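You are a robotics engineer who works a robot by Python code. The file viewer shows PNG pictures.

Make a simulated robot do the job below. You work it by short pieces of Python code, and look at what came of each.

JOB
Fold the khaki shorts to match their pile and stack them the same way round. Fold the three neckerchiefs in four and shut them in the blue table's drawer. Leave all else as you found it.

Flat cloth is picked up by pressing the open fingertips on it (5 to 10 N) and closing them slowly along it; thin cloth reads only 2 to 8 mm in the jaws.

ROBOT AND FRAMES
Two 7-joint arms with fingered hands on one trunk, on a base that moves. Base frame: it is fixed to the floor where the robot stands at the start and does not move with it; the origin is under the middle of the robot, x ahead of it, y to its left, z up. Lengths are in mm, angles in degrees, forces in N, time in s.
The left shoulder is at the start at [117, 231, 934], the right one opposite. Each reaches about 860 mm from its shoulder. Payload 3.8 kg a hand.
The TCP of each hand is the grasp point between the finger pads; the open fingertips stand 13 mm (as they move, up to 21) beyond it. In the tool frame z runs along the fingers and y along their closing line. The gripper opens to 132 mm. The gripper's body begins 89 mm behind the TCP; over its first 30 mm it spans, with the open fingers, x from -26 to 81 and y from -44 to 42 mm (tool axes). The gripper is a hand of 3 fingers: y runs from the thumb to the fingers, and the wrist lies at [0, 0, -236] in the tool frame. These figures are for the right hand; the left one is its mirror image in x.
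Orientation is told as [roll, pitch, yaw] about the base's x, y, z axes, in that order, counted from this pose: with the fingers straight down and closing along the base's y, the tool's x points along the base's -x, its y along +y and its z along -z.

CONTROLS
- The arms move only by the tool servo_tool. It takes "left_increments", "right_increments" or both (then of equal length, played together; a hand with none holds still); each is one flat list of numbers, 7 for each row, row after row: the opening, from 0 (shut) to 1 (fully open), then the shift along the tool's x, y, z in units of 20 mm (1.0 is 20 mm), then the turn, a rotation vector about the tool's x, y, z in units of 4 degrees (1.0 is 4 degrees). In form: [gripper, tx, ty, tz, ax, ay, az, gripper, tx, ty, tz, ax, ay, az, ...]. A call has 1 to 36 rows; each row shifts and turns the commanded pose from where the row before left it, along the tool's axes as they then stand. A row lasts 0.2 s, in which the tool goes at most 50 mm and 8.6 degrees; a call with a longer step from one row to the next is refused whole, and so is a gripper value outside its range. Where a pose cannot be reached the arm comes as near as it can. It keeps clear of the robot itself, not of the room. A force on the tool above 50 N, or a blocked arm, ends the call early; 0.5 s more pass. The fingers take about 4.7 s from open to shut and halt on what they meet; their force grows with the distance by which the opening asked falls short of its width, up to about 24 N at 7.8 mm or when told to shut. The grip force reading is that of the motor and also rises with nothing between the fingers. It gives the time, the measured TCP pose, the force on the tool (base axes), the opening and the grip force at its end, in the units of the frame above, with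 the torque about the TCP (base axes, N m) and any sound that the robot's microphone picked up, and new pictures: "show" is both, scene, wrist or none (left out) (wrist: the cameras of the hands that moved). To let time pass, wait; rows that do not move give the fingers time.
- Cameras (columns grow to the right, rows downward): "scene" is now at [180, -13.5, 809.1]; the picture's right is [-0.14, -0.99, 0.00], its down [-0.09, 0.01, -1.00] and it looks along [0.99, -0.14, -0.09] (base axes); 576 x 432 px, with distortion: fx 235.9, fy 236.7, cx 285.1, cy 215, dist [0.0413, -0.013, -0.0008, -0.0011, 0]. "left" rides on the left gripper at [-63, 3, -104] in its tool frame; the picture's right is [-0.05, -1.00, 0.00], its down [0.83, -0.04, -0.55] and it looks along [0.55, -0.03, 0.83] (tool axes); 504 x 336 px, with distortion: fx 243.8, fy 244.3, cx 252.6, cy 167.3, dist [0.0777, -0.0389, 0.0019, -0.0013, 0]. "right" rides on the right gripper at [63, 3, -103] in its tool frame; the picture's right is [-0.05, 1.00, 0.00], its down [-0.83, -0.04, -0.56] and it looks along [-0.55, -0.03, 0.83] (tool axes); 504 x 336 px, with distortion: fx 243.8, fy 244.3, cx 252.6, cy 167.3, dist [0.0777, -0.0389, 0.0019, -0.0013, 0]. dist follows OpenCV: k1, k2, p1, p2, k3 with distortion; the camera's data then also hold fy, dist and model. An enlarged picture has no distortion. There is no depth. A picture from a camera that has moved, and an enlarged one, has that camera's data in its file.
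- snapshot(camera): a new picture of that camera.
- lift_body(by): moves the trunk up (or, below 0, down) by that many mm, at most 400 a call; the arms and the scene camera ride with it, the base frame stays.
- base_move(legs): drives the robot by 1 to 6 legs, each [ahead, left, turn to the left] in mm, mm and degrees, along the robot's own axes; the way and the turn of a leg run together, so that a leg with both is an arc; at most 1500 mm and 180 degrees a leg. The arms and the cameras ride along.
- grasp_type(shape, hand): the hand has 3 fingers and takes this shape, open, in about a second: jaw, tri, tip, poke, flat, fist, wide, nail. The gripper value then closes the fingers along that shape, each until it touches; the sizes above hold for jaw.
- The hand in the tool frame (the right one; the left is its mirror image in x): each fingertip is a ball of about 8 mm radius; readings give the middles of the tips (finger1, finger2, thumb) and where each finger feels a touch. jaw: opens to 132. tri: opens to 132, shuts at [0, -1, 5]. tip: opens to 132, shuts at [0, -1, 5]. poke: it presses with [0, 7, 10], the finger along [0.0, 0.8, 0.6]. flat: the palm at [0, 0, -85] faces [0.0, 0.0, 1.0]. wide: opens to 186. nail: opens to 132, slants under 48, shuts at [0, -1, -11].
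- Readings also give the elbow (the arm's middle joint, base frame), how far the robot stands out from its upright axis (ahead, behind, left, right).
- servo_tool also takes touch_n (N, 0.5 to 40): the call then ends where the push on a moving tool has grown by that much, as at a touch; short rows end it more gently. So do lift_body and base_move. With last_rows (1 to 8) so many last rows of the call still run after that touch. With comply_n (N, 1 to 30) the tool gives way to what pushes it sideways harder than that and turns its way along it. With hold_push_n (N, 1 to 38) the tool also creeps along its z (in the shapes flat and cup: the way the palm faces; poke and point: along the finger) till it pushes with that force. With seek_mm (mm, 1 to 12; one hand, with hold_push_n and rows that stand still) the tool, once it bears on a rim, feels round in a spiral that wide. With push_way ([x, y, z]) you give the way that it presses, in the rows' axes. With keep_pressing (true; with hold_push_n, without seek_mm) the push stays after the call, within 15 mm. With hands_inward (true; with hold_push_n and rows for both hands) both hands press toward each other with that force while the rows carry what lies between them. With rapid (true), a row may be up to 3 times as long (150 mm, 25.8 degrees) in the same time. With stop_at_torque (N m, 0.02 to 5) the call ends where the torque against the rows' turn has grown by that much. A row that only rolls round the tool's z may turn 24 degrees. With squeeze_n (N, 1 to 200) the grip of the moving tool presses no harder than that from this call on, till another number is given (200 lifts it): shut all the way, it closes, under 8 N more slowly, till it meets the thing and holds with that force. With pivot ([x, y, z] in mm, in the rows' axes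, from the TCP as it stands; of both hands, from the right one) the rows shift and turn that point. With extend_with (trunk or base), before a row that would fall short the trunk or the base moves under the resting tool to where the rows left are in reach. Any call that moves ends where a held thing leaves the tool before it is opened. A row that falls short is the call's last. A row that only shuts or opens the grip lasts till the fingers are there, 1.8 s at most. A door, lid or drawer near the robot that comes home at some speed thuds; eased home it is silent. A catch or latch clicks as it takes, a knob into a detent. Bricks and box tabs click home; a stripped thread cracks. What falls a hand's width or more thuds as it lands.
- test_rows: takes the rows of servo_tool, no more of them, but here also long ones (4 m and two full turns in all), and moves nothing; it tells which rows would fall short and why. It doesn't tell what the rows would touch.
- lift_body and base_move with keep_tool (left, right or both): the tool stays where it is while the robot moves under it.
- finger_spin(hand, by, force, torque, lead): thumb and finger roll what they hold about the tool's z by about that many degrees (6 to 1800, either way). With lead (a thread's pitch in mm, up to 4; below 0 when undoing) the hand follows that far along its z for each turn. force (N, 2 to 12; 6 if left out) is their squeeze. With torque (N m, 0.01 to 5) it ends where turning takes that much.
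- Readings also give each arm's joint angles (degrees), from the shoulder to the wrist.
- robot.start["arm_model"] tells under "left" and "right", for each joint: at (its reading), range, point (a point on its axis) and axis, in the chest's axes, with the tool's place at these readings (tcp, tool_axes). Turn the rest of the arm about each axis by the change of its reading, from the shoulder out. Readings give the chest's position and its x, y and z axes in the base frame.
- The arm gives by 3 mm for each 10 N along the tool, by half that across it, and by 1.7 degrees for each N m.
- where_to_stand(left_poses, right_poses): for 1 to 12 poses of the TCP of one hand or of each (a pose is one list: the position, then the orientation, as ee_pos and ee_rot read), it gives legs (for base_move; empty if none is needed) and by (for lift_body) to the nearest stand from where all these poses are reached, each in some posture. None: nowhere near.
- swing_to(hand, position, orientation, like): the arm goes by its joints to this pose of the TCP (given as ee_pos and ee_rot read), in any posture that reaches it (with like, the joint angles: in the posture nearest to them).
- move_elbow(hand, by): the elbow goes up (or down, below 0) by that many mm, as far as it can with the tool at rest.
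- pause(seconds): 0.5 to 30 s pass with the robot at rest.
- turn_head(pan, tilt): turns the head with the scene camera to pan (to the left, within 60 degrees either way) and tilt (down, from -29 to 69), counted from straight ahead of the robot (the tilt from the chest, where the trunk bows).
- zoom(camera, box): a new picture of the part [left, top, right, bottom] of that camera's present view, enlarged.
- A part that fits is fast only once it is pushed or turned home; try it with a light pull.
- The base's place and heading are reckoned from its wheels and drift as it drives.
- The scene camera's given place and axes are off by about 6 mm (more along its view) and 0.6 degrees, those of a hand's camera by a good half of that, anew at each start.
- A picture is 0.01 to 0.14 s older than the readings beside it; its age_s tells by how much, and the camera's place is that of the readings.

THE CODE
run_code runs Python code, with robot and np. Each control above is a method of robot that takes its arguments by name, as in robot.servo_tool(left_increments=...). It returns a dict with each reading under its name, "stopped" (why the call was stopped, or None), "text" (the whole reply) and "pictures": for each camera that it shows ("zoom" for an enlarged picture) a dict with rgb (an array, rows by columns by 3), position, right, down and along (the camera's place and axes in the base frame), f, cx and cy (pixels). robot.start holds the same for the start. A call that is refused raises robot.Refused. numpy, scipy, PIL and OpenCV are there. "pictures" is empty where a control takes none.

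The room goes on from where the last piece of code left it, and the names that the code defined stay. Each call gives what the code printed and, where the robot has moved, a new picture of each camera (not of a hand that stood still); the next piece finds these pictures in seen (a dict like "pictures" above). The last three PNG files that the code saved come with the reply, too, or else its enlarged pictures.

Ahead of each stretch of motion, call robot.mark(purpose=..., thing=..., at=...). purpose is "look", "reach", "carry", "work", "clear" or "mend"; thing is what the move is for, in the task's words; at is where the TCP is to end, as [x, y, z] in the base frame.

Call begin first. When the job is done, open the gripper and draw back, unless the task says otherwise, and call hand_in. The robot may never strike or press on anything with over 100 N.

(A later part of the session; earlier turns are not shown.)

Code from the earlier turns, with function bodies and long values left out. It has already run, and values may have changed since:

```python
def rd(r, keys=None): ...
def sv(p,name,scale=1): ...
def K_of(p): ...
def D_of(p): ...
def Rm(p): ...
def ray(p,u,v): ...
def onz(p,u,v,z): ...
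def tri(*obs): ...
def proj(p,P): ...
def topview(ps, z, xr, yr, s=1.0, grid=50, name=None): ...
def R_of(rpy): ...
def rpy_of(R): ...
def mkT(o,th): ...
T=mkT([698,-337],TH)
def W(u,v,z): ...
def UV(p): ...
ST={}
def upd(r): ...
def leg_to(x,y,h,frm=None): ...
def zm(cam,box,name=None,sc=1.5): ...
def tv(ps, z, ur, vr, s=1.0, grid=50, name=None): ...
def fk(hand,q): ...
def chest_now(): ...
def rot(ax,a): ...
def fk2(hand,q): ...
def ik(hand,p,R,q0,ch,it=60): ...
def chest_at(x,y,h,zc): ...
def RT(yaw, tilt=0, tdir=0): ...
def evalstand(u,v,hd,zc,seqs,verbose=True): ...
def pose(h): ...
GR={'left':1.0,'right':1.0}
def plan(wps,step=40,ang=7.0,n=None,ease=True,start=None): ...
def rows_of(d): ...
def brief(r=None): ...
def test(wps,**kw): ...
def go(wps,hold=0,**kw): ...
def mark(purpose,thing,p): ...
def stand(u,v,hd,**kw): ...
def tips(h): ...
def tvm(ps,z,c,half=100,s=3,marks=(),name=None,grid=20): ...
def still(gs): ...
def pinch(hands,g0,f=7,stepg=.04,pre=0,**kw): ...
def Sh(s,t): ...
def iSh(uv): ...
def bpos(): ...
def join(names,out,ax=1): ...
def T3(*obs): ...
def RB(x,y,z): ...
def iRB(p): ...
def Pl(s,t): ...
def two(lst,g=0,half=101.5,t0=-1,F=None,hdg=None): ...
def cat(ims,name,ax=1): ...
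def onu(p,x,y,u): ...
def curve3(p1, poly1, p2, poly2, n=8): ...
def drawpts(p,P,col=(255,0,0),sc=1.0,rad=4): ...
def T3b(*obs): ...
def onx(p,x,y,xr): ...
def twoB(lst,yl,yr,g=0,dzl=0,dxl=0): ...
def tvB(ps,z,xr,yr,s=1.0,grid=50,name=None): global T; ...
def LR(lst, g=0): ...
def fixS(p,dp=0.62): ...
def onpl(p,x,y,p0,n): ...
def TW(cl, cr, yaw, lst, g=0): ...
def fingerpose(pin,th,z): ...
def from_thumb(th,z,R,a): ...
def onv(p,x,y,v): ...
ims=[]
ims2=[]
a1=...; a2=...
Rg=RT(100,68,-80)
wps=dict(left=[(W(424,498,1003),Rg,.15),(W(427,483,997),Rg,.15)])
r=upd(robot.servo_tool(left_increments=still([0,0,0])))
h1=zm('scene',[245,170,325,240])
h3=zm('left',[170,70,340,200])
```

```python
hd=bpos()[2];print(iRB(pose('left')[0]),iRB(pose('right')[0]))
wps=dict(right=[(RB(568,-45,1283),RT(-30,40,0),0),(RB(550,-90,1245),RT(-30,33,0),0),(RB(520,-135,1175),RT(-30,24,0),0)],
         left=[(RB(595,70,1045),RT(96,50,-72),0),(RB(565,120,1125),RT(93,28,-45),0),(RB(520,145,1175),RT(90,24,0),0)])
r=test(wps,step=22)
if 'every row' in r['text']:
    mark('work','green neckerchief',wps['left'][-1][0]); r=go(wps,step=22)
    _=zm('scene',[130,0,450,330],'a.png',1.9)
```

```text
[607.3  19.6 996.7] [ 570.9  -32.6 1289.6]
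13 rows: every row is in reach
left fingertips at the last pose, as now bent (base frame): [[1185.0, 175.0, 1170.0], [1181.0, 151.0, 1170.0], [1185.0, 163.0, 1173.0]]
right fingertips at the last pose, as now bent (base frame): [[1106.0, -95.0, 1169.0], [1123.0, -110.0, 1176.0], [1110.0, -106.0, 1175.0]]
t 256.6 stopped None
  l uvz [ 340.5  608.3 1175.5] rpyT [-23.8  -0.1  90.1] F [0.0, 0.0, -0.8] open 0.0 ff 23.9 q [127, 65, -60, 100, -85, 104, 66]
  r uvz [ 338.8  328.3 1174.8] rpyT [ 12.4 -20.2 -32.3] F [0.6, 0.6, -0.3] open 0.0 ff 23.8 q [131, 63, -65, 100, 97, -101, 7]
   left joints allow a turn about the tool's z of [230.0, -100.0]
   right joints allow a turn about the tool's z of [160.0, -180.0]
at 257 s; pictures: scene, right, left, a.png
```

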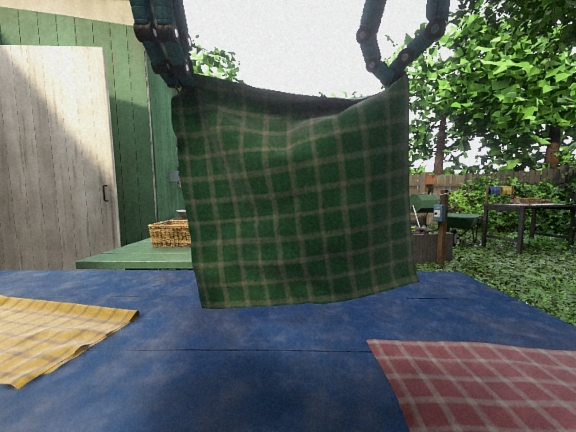

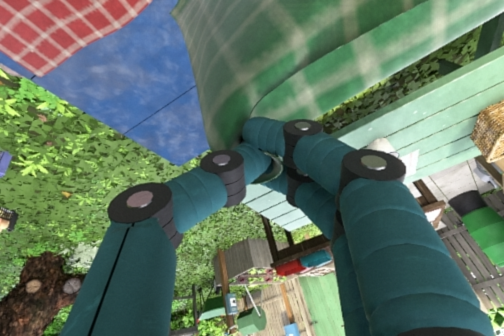

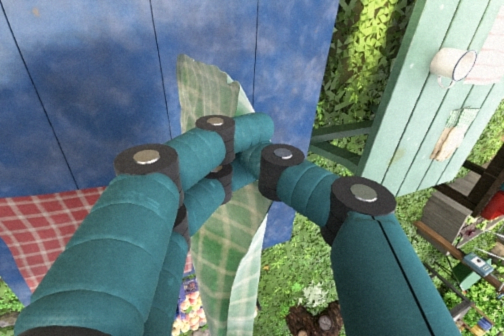

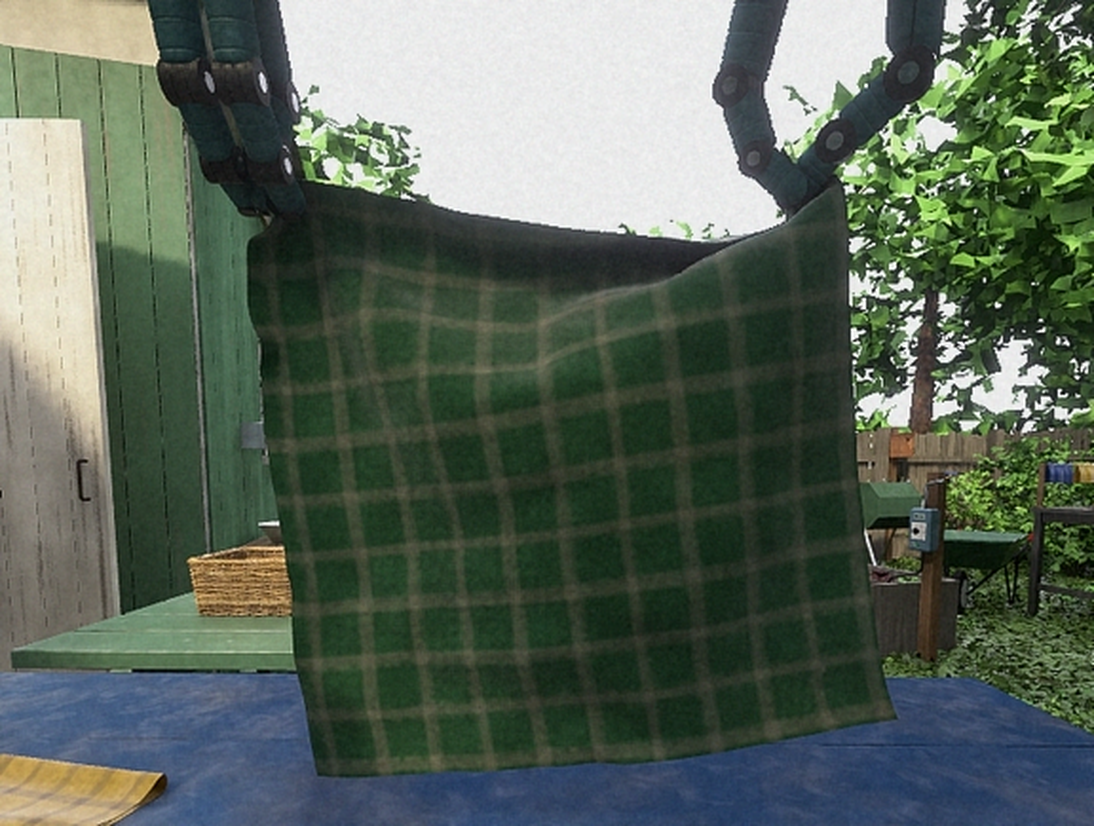

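```python
wps=dict(right=[(RB(515,-140,1170),RT(-90,20,0),0)],left=[(RB(515,155,1180),RT(90,20,0),0)])
r=test(wps)
if 'every row' in r['text']:
    mark('work','green neckerchief',wps['left'][-1][0]); r=go(wps)
    _=zm('scene',[130,0,450,330],'a.png',1.9);cat([zm('scene',[160,50,250,130]),zm('scene',[340,50,430,130])],'b.png')
```

```text
10 rows: every row is in reach
left fingertips at the last pose, as now bent (base frame): [[1184.0, 186.0, 1176.0], [1177.0, 163.0, 1174.0], [1179.0, 175.0, 1177.0]]
right fingertips at the last pose, as now bent (base frame): [[1111.0, -99.0, 1169.0], [1108.0, -124.0, 1168.0], [1104.0, -110.0, 1171.0]]
t 261.2 stopped None
  l uvz [ 335.1  617.4 1180.2] rpyT [-20.3   0.1  90. ] F [-0.4, -0.2, -0.5] open 0.0 ff 23.9 q [131, 66, -65, 98, -80, 104, 63]
  r uvz [ 335.2  323.3 1170.7] rpyT [ 20.1   0.  -89.9] F [0.8, 0.6, -0.2] open 0.0 ff 23.9 q [132, 64, -68, 98, 100, -101, 65]
   left joints allow a turn about the tool's z of [230.0, -110.0]
   right joints allow a turn about the tool's z of [110.0, -230.0]
at 262 s; pictures: scene, right, left, a.png, b.png
```

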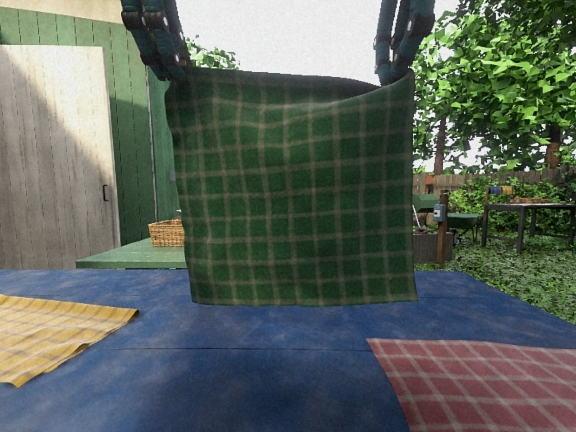

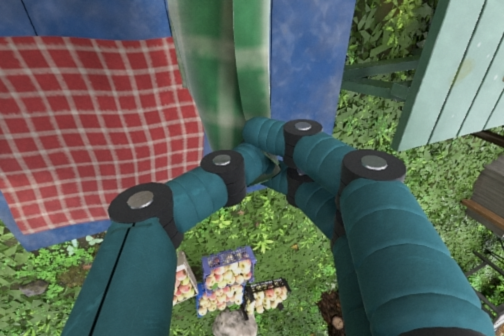

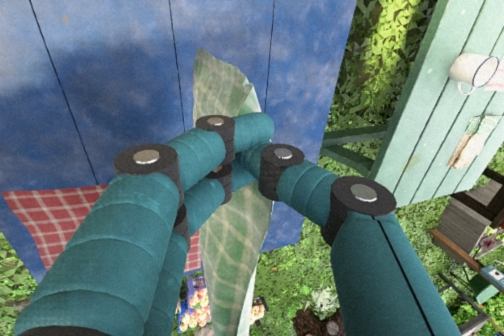

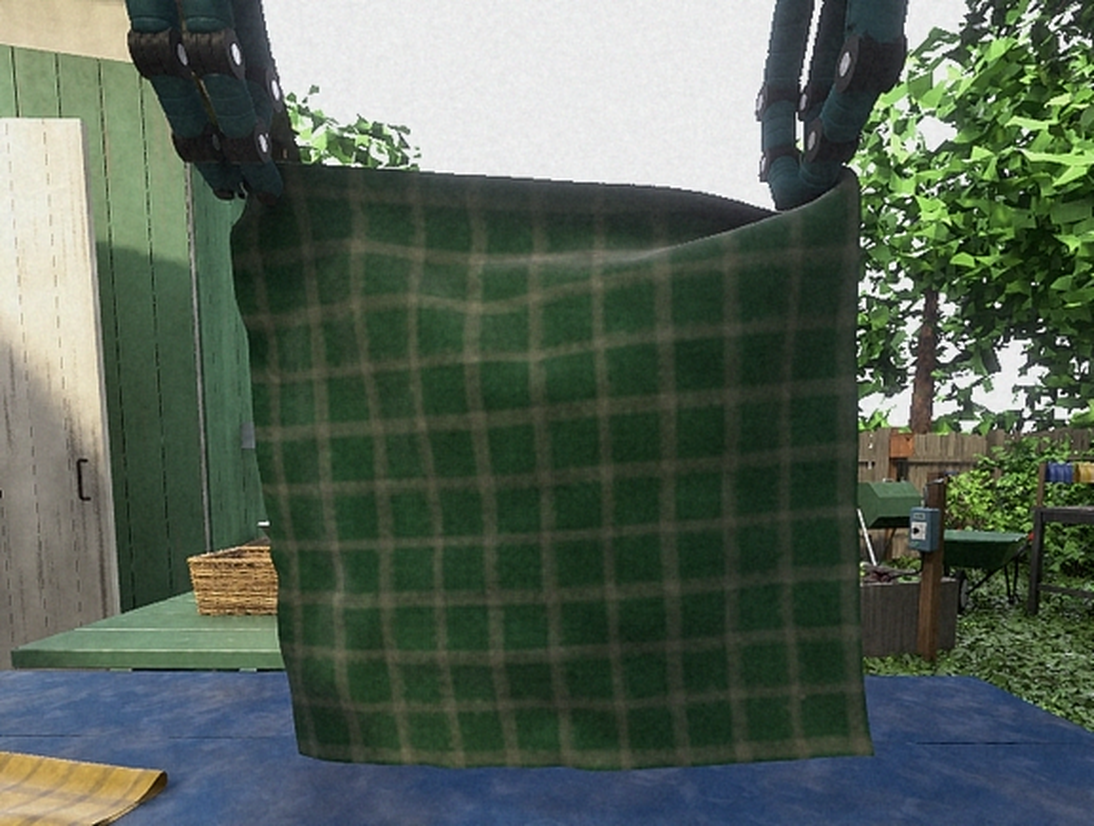

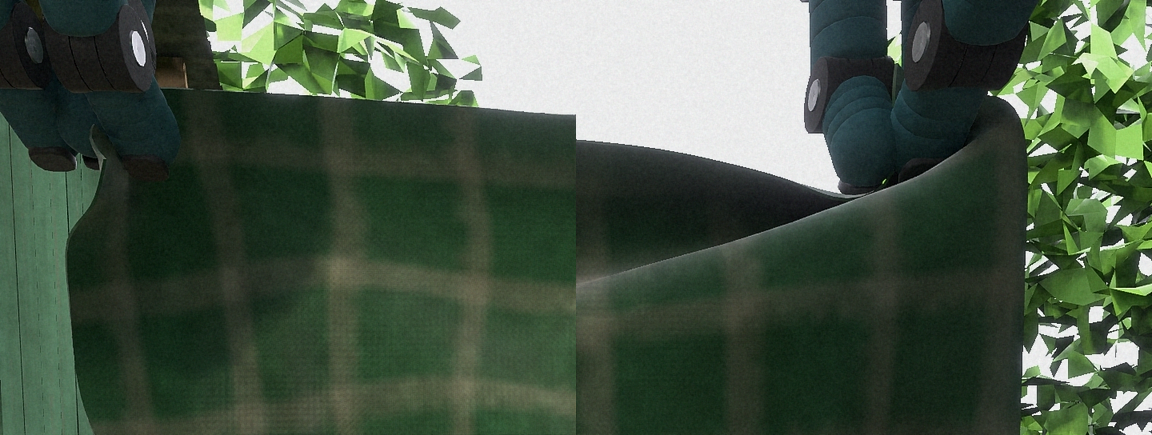

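```python
def RI(yaw,inw,fw):
    # lean inward (towards +v for positive) about the closing line, then forward
    a=np.radians(yaw);cl=rot([0,0,1],np.radians(T['th']))
    Rb=R_of([0,0,yaw+T['th']]);U3=np.array([*T['U'],0]);V3=np.array([*T['V'],0])
    return rot(-V3,np.radians(fw))@rot(U3,np.radians(inw))@Rb
print(rot([0,0,1],-np.radians(T['th']))@RI(-90,50,15)[:,2])
wps=dict(right=[(RB(515,-140,1172),RI(-90,55,15),0)])
r=test(wps)
if 'every row' in r['text']:
    r=go(wps)
    _=zm('scene',[130,0,450,330],'a.png',1.9);cat([zm('scene',[340,50,430,130]),zm('right',[150,20,360,220])],'b.png')
```

```text
[ 0.16636568  0.76604444 -0.62088515]
9 rows: every row is in reach
right fingertips at the last pose, as now bent (base frame): [[1107.0, -102.0, 1181.0], [1112.0, -116.0, 1161.0], [1103.0, -110.0, 1172.0]]
t 264.2 stopped None
  l uvz [ 335.1  617.4 1180.4] rpyT [-20.4   0.1  90.1] F [-0.3, 0.4, -0.7] open 0.0 ff 24.7 q [131, 66, -65, 98, -80, 103, 63]
  r uvz [ 334.7  322.4 1171.9] rpyT [ 25.4  52.3 -69.8] F [-0.8, 1.1, 0.6] open 0.0 ff 24.2 q [99, 83, -47, 98, 136, -65, 34]
   right joints allow a turn about the tool's z of [150.0, -220.0]
at 264 s; pictures: scene, right, a.png, b.png
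```

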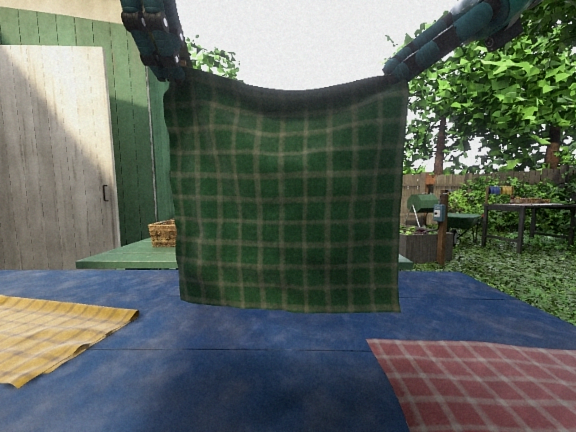

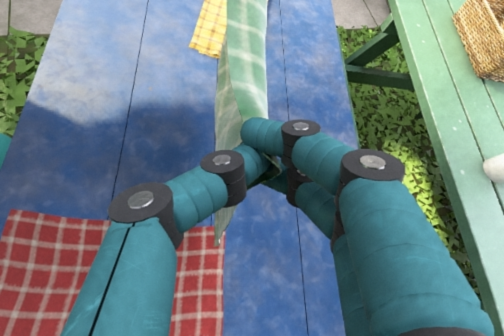

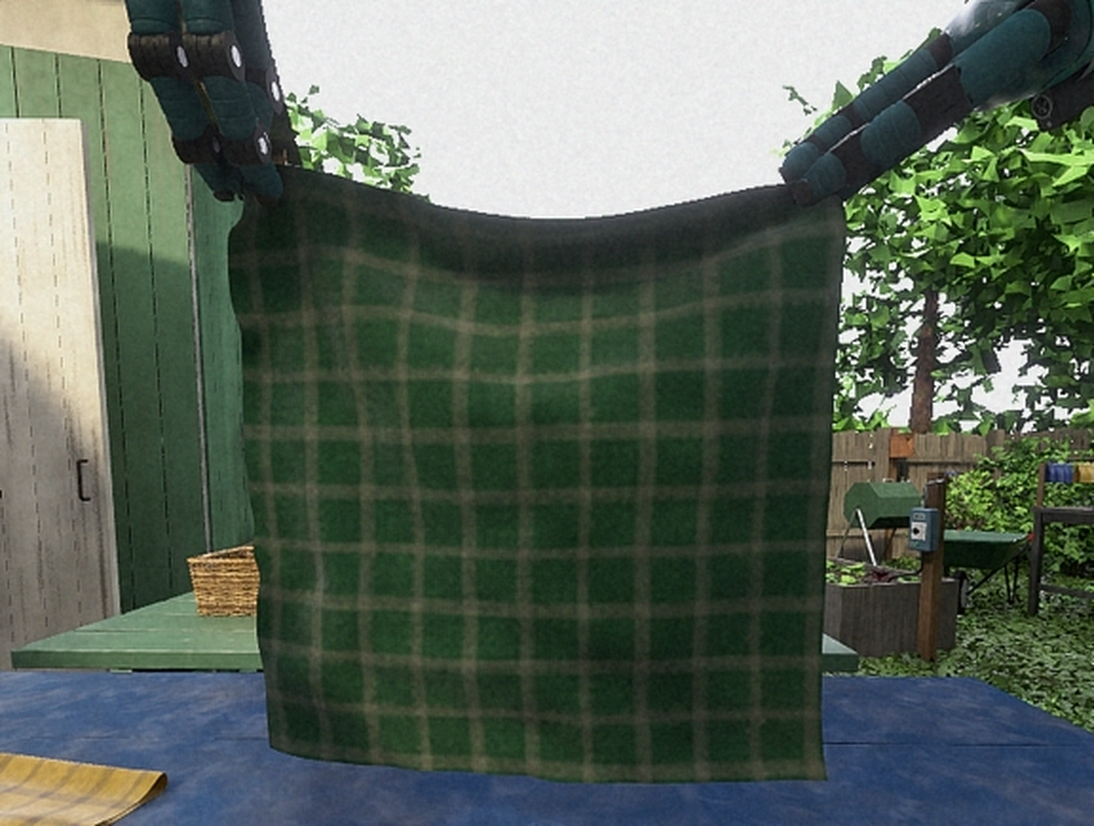

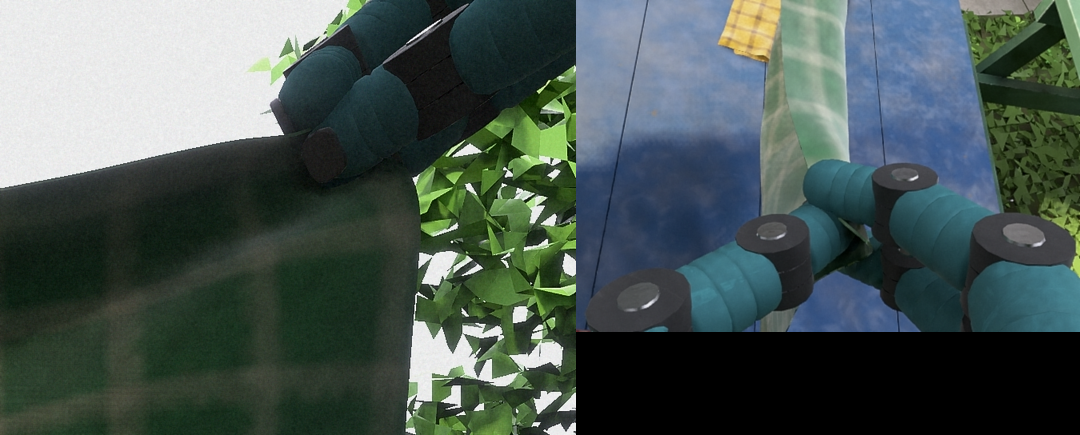

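```python
S23=fixS(seen['scene'])
for q in[(180,299),(290,308),(400,311),(164,90),(408,80)]: print(onx(S23,*q,515))
mark('carry','green neckerchief',W(215,565,1175))
r=stand(-300,562,0)
def G2(lst,g=0):
    # (left xyz, right xyz, line turn, forward tilt, right inward lean), robot frame, base square to the table
    hd=bpos()[2]
    def rz(a): return rot([0,0,1],np.radians(a+hd))
    return dict(left=[(RB(*l),rz(a)@RT(90,tl,0),g) for l,r_,a,tl,iw in lst],right=[(RB(*r_),rz(a)@RI(-90,iw,tl*0.75),g) for l,r_,a,tl,iw in lst])
lay=[((435,155,1160),(435,-148,1162),0,22,55),((440,155,1122),(440,-148,1124),0,22,55),((500,155,1052),(500,-148,1054),0,19,55),((590,155,980),(590,-148,982),0,16,55)]
r=test(G2(lay+[((520,155,915),(520,-148,915),0,20,55),((440,155,830),(440,-148,830),0,28,50)]),step=20)
if 'every row' in r['text']:
    mark('work','green neckerchief',RB(590,155,980)); r=go(G2(lay),step=20)
    r=upd(robot.turn_head(pan=0,tilt=25))
```

```text
[515.  138.7 878.7]
[515.  -10.4 865.1]
[ 515.  -160.5  861.6]
[ 515.   148.6 1149.7]
[ 515.  -158.5 1162.2]
base [-297.8  561.3] -0.1 None
28 rows: every row is in reach
left fingertips at the last pose, as now bent (base frame): [[1024.0, 329.0, 826.0], [1017.0, 306.0, 823.0], [1018.0, 318.0, 827.0]]
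right fingertips at the last pose, as now bent (base frame): [[943.0, 35.0, 837.0], [950.0, 19.0, 820.0], [941.0, 25.0, 830.0]]
t 270.8 stopped None
  l uvz [292.9 715.4 979.8] rpyT [-16.   -0.1  90. ] F [-0.3, 0.2, -0.6] open 0.0 ff 24.0 q [111, 60, -73, 94, -94, 85, 60]
  r uvz [291.8 411.7 980.9] rpyT [ 20.1  53.1 -73.8] F [-0.6, 1.2, 1.1] open 0.0 ff 23.9 q [84, 70, -54, 83, 133, -60, 13]
   left joints allow a turn about the tool's z of [230.0, -110.0]
   right joints allow a turn about the tool's z of [180.0, -190.0]
at 272 s; pictures: scene, right, left
```

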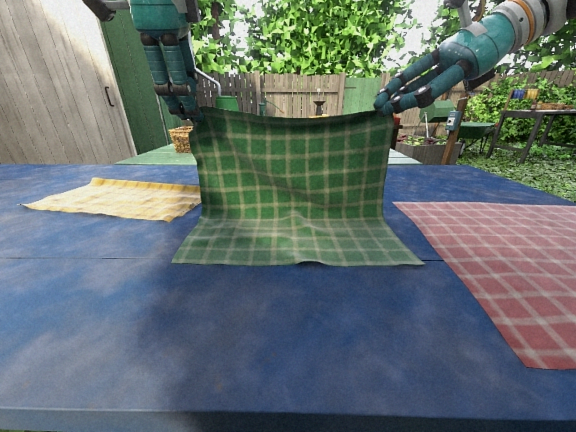

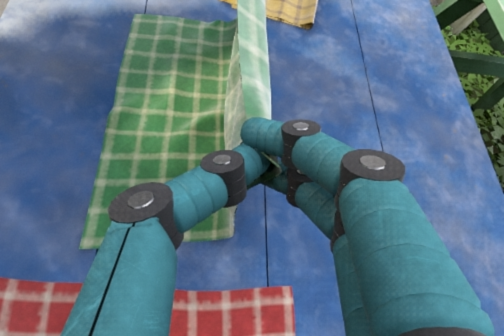

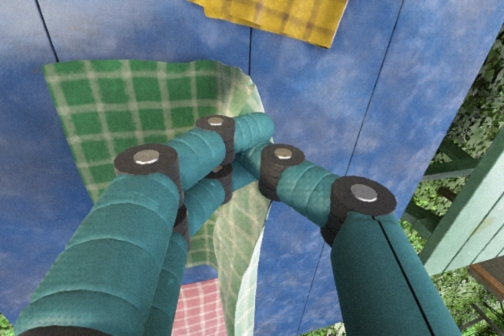

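```python
S24,R24,L24=fixS(seen['scene']),seen['right'],seen['left']
print('L corner: left cam',iRB(onz(L24,44,65,804)),'right cam',iRB(onz(R24,134,14,804)),'scene',iRB(onz(S24,171,263,804)))
print('R corner: right cam',iRB(onz(R24,79,248,804)),'scene',iRB(onz(S24,425,265,804)))
print('bend L',iRB(onz(L24,215,60,804)),'bend R',iRB(onz(R24,233,237,804)))
print(iRB(pose('left')[0]),iRB(pose('right')[0]))
cat([zm('scene',[160,80,240,150]),zm('scene',[345,80,425,150])],'a.png')
```

```text
L corner: left cam [451.7 159.8 804. ] right cam [451.3 153.2 804. ] scene [447.5 142.5 804. ]
R corner: right cam [ 443.4 -174.9  804. ] scene [ 442.5 -175.4  804. ]
bend L [600.8 166.1 804. ] bend R [ 595.9 -168.6  804. ]
[590.4 154.9 979.8] [ 590.  -148.7  981.3]
at 272 s; pictures: a.png
```

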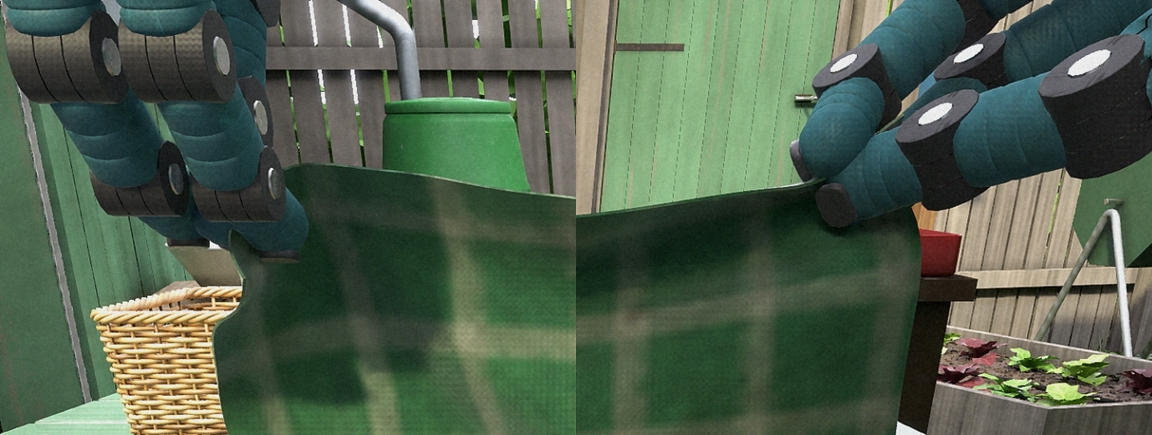

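```python
wps=G2([((598,156,958),(595,-150,960),-1,17,55),((550,156,922),(542,-152,924),-2,21,54),((492,156,872),(479,-153,874),-2,26,52),((461,156,829),(447,-154,830),-2,30,50)])
r=test(wps,step=18)
if 'every row' in r['text']:
    mark('work','green neckerchief',wps['left'][-1][0]); r=go(wps,step=18)
    _=zm('scene',[130,180,470,300],'a.png',2.0)
```

```text
14 rows: every row is in reach
left fingertips at the last pose, as now bent (base frame): [[1045.0, 324.0, 826.0], [1037.0, 302.0, 823.0], [1039.0, 314.0, 827.0]]
right fingertips at the last pose, as now bent (base frame): [[949.0, 28.0, 838.0], [955.0, 12.0, 821.0], [947.0, 18.0, 831.0]]
t 275.4 stopped None
  l uvz [163.  716.1 829.6] rpyT [-30.    0.1  88. ] F [-0.3, -0.3, -0.8] open 0.0 ff 24.2 q [92, 67, -84, 135, -135, 78, 96]
  r uvz [148.8 407.1 830.9] rpyT [ 33.   45.2 -67.4] F [-0.5, 1.9, 0.8] open 0.0 ff 24.0 q [60, 85, -63, 120, 116, -20, 11]
   left joints allow a turn about the tool's z of [310.0, -130.0]
   right joints allow a turn about the tool's z of [200.0, -190.0]
at 275 s; pictures: scene, right, left, a.png
```

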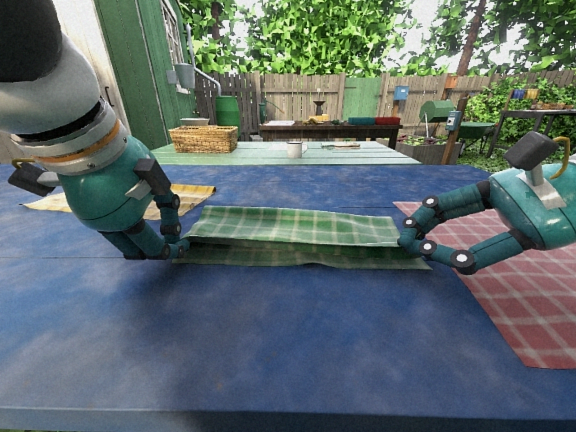

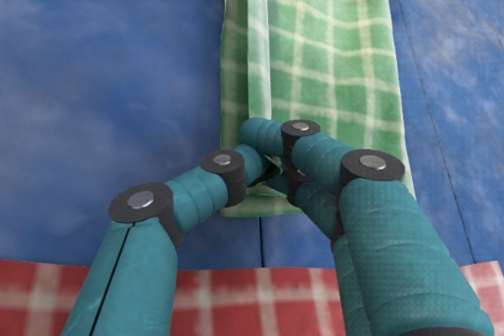

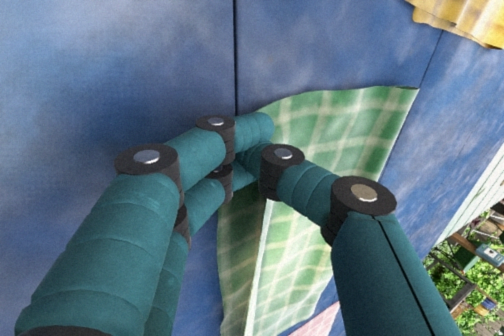

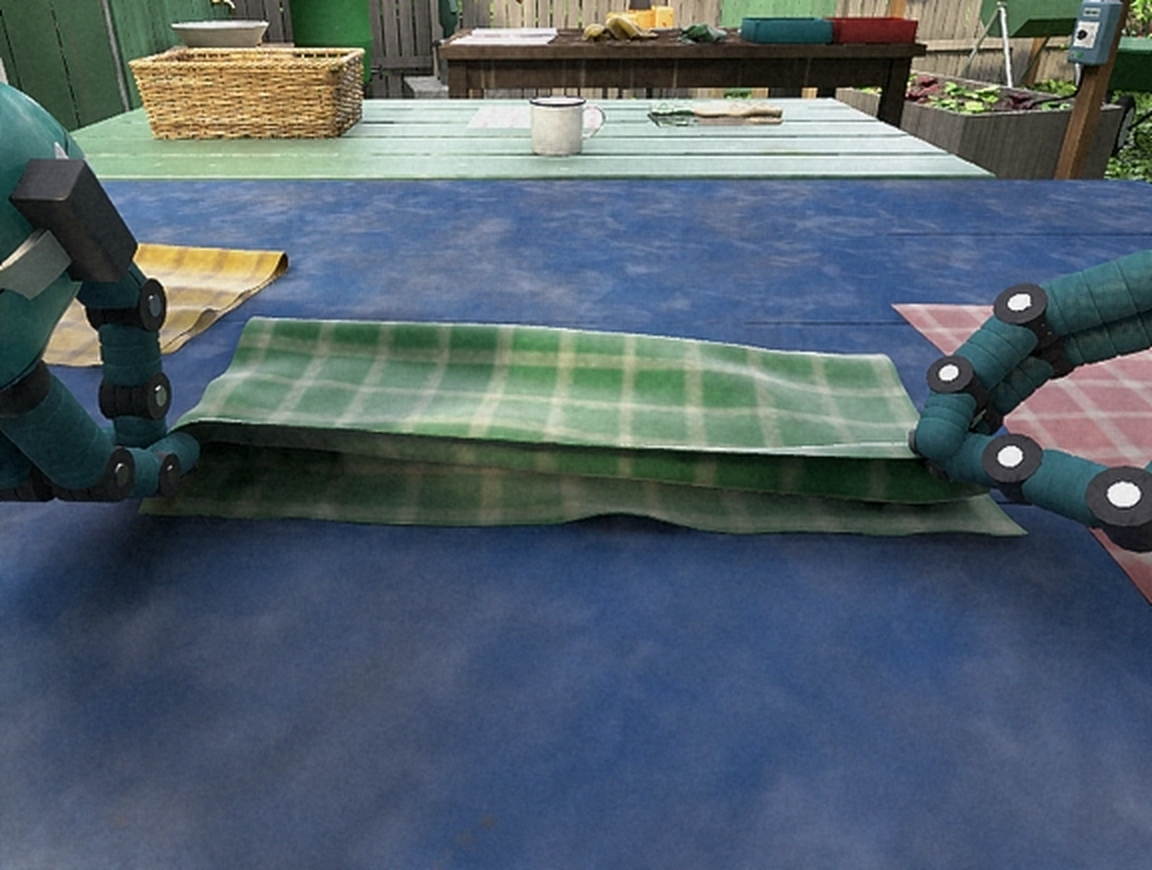

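```python
brief()
a1=zm('right',[170,0,420,240]);a2=zm('left',[180,150,340,336]);cat([a1,a2],'a.png')
b1=zm('scene',[360,215,450,280]);b2=zm('scene',[160,215,250,280]);cat([b2,b1],'b.png')
print(iRB(a1['position']),iRB(a2['position']))
```

```text
l uvz [163.  716.1 829.6] rpyT [-30.    0.1  88. ] F [-0.3, -0.3, -0.8] open 0.0 ff 24.2 q [92, 67, -84, 135, -135, 78, 96]
  r uvz [148.8 407.1 830.9] rpyT [ 33.   45.2 -67.4] F [-0.5, 1.9, 0.8] open 0.0 ff 24.0 q [60, 85, -63, 120, 116, -20, 11]
[ 404.  -190.6  938.2] [408.9 220.2 917.8]
at 275 s; pictures: a.png, b.png
```

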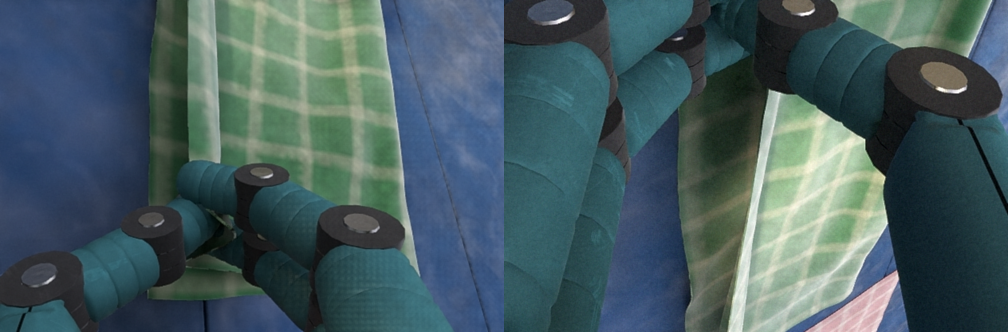

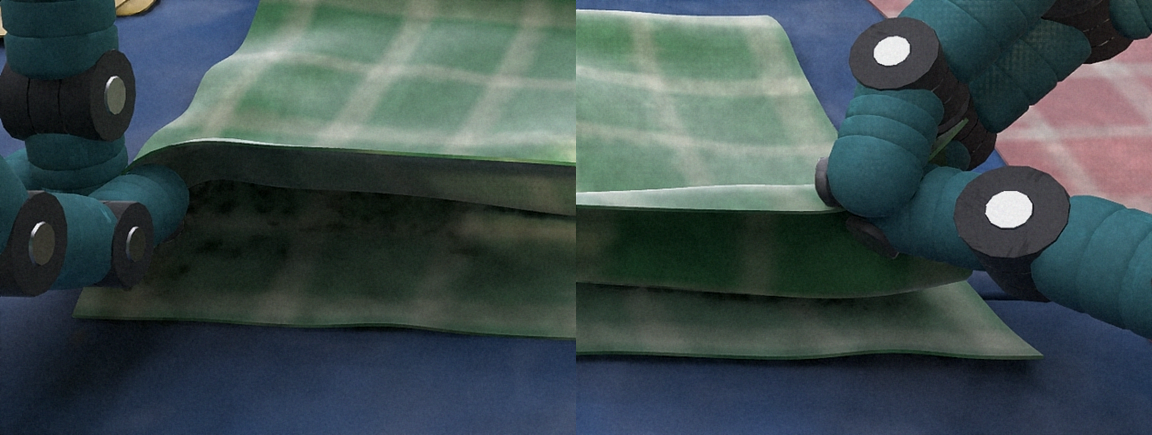

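```python
r=go(G2([((455,156,826),(439,-154,828),-2,32,49)]),n=2)
mark('clear','green neckerchief',RB(450,-200,1000))
r=upd(robot.servo_tool(left_increments=still([.16]),right_increments=still([.16])));GR.update(left=.16,right=.16)
pl_,Rl_=pose('left');pr_,Rr_=pose('right')
wps=dict(left=[(pl_-Rl_[:,2]*30+W(0,4,0)-W(0,0,0),Rl_,.22),(RB(435,175,920),RT(90,20,0),.22),(RB(470,170,1010),RT(90,8,0),.22)],
        right=[(pr_-Rr_[:,2]*30+[0,0,5],Rr_,.22),(RB(420,-205,920),RI(-90,30,15),.22),(RB(460,-190,1010),RI(-90,8,6),.22)])
r=test(wps,step=25)
if 'every row' in r['text']:
    r=go(wps,step=25)
    _=zm('scene',[130,180,470,300],'a.png',2.0)
    L25=robot.snapshot(camera='left')['pictures']['left'];tv([L25],806,(100,400),(360,780),s=2,name='t.png')
```

```text
t 276.4 stopped None
  l uvz [157.5 716.9 825.9] rpyT [-31.8   0.1  87.5] F [-0.5, -0.5, -0.6] open 0.0 ff 24.0 q [91, 67, -84, 137, -139, 79, 97]
  r uvz [142.1 407.2 827.8] rpyT [ 33.8  43.9 -67.3] F [-0.3, 1.6, 0.5] open 0.0 ff 23.4 q [61, 86, -66, 123, 111, -18, 15]
   left joints allow a turn about the tool's z of [310.0, -130.0]
   right joints allow a turn about the tool's z of [200.0, -190.0]
10 rows: every row is in reach
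left fingertips at the last pose, as now bent (base frame): [[1036.0, 342.0, 1002.0], [1030.0, 318.0, 1002.0], [1071.0, 320.0, 1008.0]]
right fingertips at the last pose, as now bent (base frame): [[971.0, -12.0, 1008.0], [965.0, -36.0, 1005.0], [930.0, -14.0, 1004.0]]
t 280.2 stopped None
  l uvz [ 171.3  731.1 1010.3] rpyT [-8.   0.1 90.1] F [-0.7, 0.2, -0.6] open 28.2 ff 0.1 q [114, 72, -70, 114, -80, 92, 70]
  r uvz [ 161.1  371.6 1010.1] rpyT [  6.5   7.6 -89.2] F [-0.4, 0.5, -0.3] open 28.5 ff 0.1 q [104, 77, -60, 116, 103, -89, 64]
   left joints allow a turn about the tool's z of [240.0, -100.0]
   right joints allow a turn about the tool's z of [110.0, -230.0]
at 280 s; pictures: scene, right, left, a.png, t.png
```

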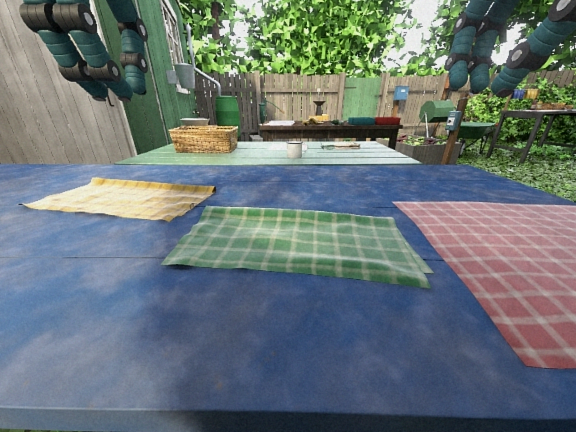

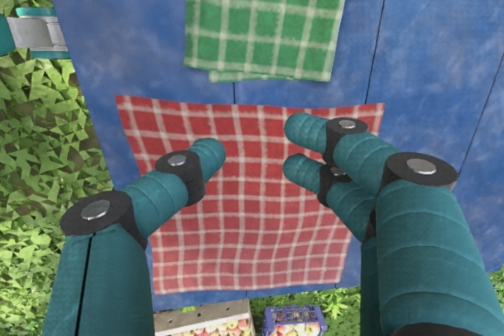

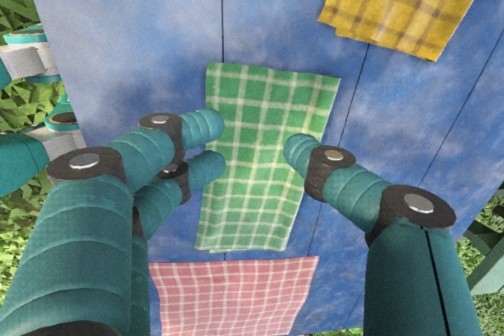

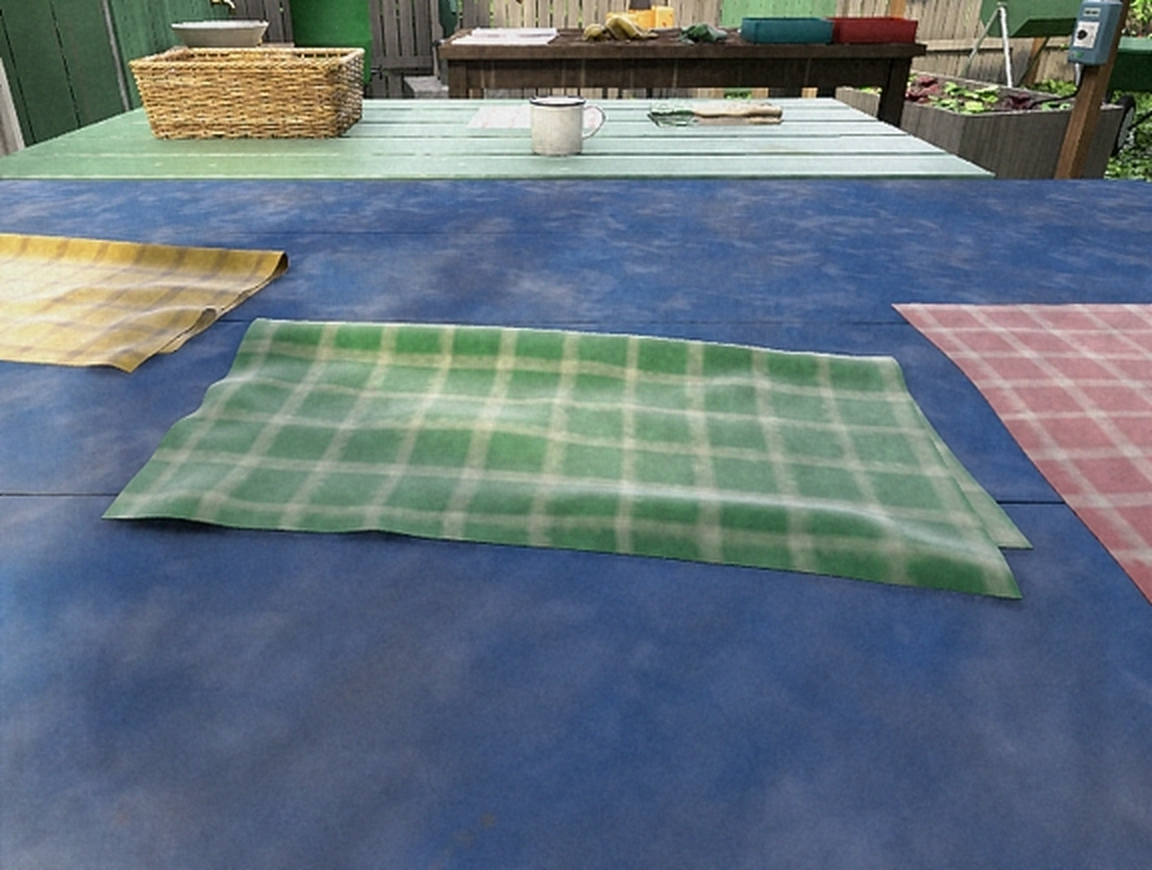

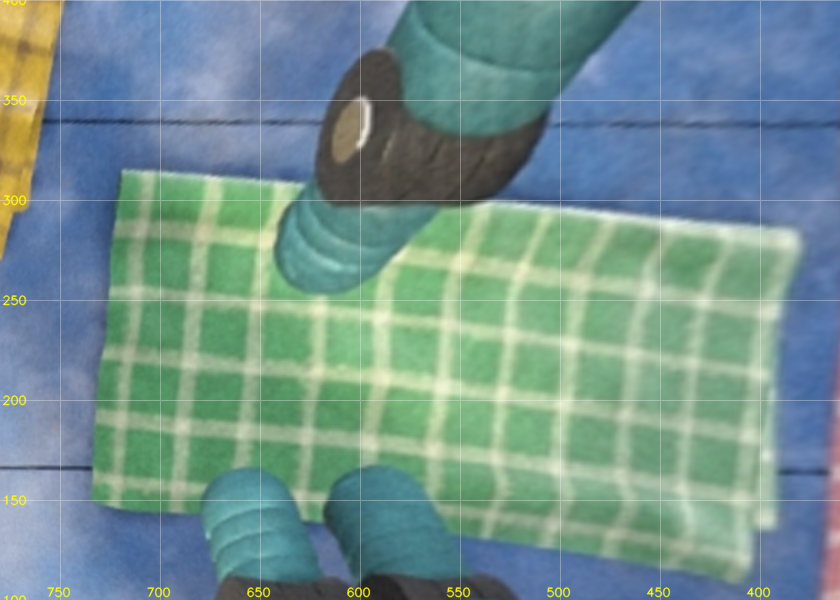

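```python
R25=robot.snapshot(camera='right')['pictures']['right'];zr=zm('right',[170,0,360,110])
_=tvm([R25,zr],805,(200,410),half=100,s=4,name='t.png',grid=20)
for n,q in dict(NL=(116,95),FL=(384,102),NR=(155,293),FR=(339,283)).items(): print(n,UV(onz(R25,*q,804)))
tv([R25],804,(-20,400),(0,420),s=1.8,name='t2.png')
```

```text
NL [ 20.6 376.8 804. ]
FL [357.7 344.4 804. ]
NR [ -7.6  39.7 804. ]
FR [330.6   2.3 804. ]
at 280 s; pictures: t.png, t2.png
```

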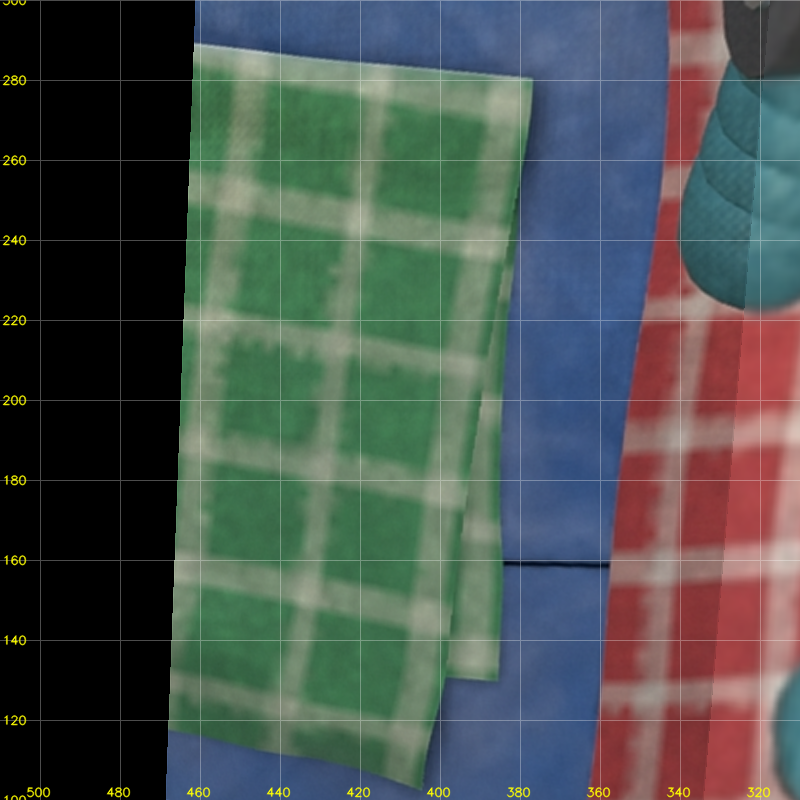

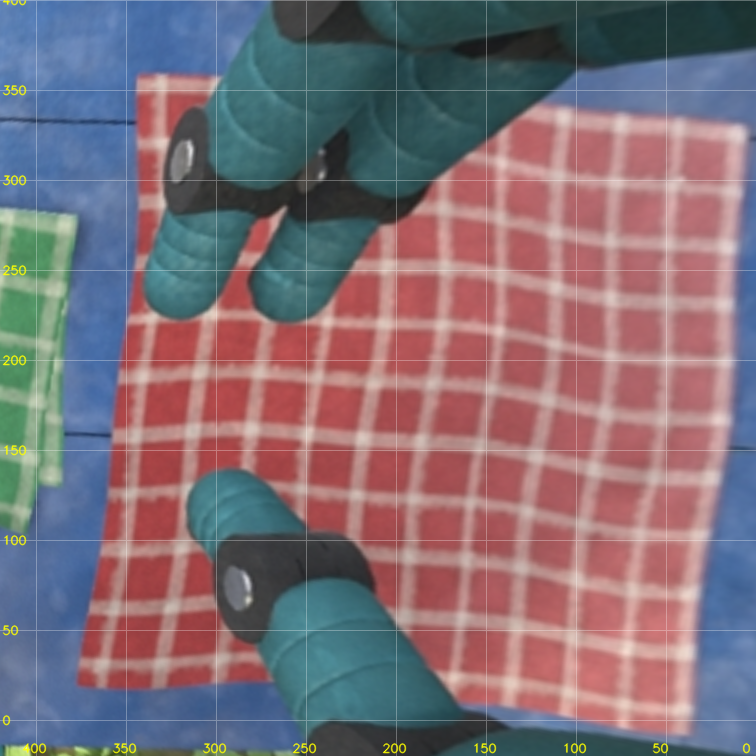

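```python
def thumbpose(pin,fc,z,tl):
    pin=np.array(pin,float);d=np.array(fc,float)-pin;L=np.linalg.norm(d);hdg=np.degrees(np.arctan2(d[1],d[0]))
    R=RT(hdg-90,tl,hdg);p=W(*pin,z)+R[:,1]*L/2-R[:,2]*3.5;return p,R,(L-16.5)/132
pin=np.array([139,389.5]);fc=np.array([230,406.])
p0,R0_,g0=thumbpose(pin,fc,821,2.2)
wps=dict(right=[(p0+[0,0,70],R0_,g0),(p0,R0_,g0)])
mark('mend','green neckerchief',p0); r=go(wps,step=25,hold=2)
zr=zm('right',[110,50,400,230]);Rr=robot.snapshot(camera='right')['pictures']['right']
_=tvm([Rr,zr],805,(185,400),half=80,s=5,marks=[UV(t) for t in tips('right')],name='t.png',grid=20);print([UV(t) for t in tips('right')])
```

```text
t 282.5 stopped None
  l uvz [ 171.4  731.2 1010.1] rpyT [-8.   0.1 90.1] F [-0.1, 0.5, -0.3] open 28.2 ff 0.1 q [114, 72, -70, 115, -80, 92, 70]
  r uvz [184.2 396.9 825.1] rpyT [  2.1   0.  -79.6] F [0.0, 0.4, -0.3] open 75.4 ff 0.0 q [92, 61, -73, 108, 83, -82, 57]
   left_mean force [-0.19, 0.5, -0.28]
   right_mean force [-0.02, 0.24, -0.27]
   right joints allow a turn about the tool's z of [110.0, -230.0]
[array([227. , 416.8, 821.5]), array([230.2, 393. , 821.6]), array([137.3, 387.8, 819.7])]
at 283 s; pictures: scene, right, t.png
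```

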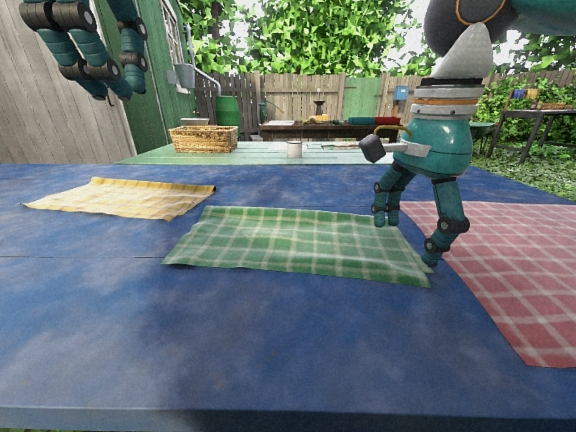

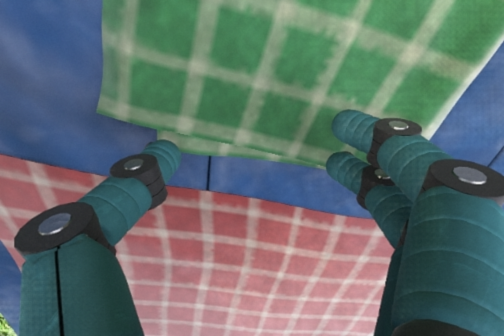

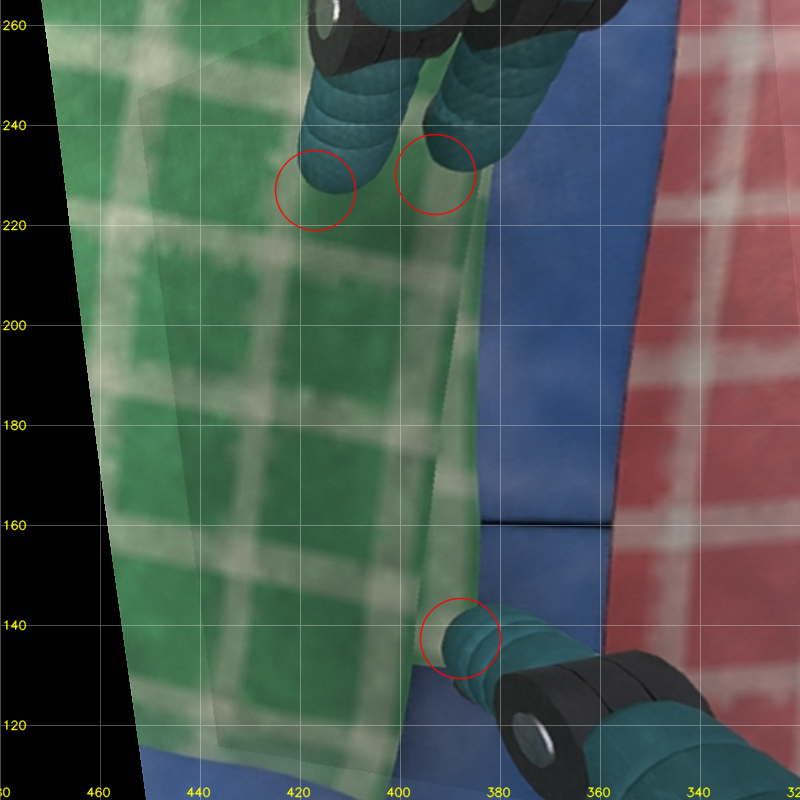

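```python
p,R=pose('right');M0=np.array(ST['right_moment']);F0=np.array(ST['right_wrist_force'])
r=go(dict(right=[(p+W(3.5,1.5,-6)-W(0,0,0),R,g0)]),n=1)
r=upd(robot.servo_tool(right_increments=still([g0]*5),hold_push_n=6));brief(r)
def cop(h,F0,M0):
    p,R=pose(h);F=np.array(ST[h+'_wrist_force'])-F0;M=np.array(ST[h+'_moment'])-M0
    return (R.T@(np.array([-M[1]/F[2],M[0]/F[2],0])*1000)).round(1)
print(cop('right',F0,M0),[UV(t) for t in tips('right')])
```

```text
t 283.2 stopped None
  l uvz [ 171.4  731.2 1009.9] rpyT [-8.   0.1 90.1] F [-0.1, 0.6, -0.2] open 28.2 ff 0.0 q [114, 72, -70, 115, -80, 92, 70]
  r uvz [187.7 399.1 819.3] rpyT [  2.1   0.  -79.6] F [0.2, 0.1, -0.3] open 75.4 ff 0.0 q [92, 60, -73, 107, 82, -81, 57]
   right joints allow a turn about the tool's z of [110.0, -230.0]
t 284.4 stopped None
  l uvz [ 171.5  731.3 1009.5] rpyT [-8.   0.1 90.1] F [0.0, 0.6, -0.2] open 28.2 ff 0.0 q [114, 72, -70, 115, -80, 92, 70]
  r uvz [188.4 399.2 816.3] rpyT [  1.7  -0.  -79.6] F [-0.3, 0.1, 4.5] open 75.4 ff 0.2 q [92, 60, -74, 106, 82, -81, 56]
   left_mean force [-0.02, 0.54, -0.24]
   right_mean force [0.17, -0.2, 4.19]
   right joints allow a turn about the tool's z of [130.0, -230.0]
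[  7.5 -38.2  -1.1] [array([231.1, 419. , 812.4]), array([234.4, 395.2, 812.5]), array([141.4, 390. , 811.3])]
at 284 s; pictures: scene, right
```

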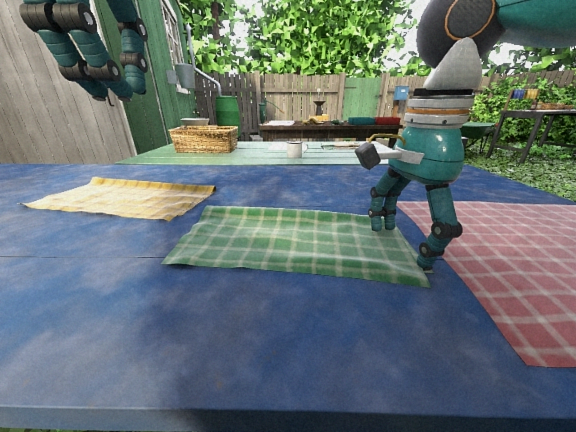

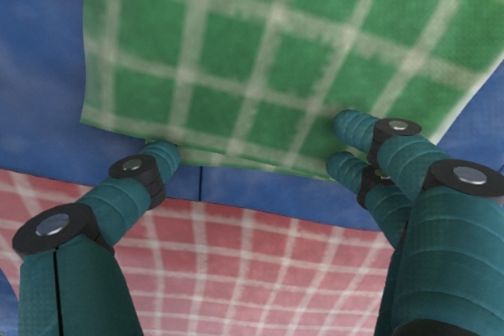

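```python
p,R=pose('right');tp=np.array([UV(t) for t in tips('right')]);pin=tp[2,:2];fc=tp[:2,:2].mean(0)
pa,Ra,ga=thumbpose(pin,fc,811,2.1);d=[(pa,Ra,g0)]
pk,Rk,gk=thumbpose(pin,fc,811,1.2);d.append((pk,Rk,g0))
for k in range(1,8):
    pk,Rk,gk=thumbpose(pin,fc+np.array([28,-11.])*k/7,811,1.2-0.25*k/7);d.append((pk,Rk,g0+gk-ga))
r=upd(robot.servo_tool(right_increments=rows_of(d)+still([d[-1][2]]),hold_push_n=6));GR['right']=d[-1][2];brief(r);print(cop('right',F0,M0),[UV(t) for t in tips('right')])
cat([zm('scene',[350,200,460,300]),zm('right',[60,20,450,260])],'a.png')
```

```text
t 286.7 stopped None
  l uvz [ 171.5  731.2 1010. ] rpyT [-8.1  0.1 90.1] F [0.0, 0.4, -0.3] open 28.2 ff 0.0 q [114, 72, -70, 115, -80, 92, 70]
  r uvz [202.2 394.2 814.7] rpyT [  0.9   0.2 -87.1] F [-1.0, -0.3, 8.1] open 107.0 ff 13.2 q [92, 59, -73, 102, 83, -82, 60]
   right joints allow a turn about the tool's z of [110.0, -230.0]
[ -2.2 -33.6  -0.5] [array([263.8, 410.1, 810.6]), array([263.4, 385.3, 811.1]), array([137.5, 390.2, 810. ])]
at 287 s; pictures: scene, right, a.png
```

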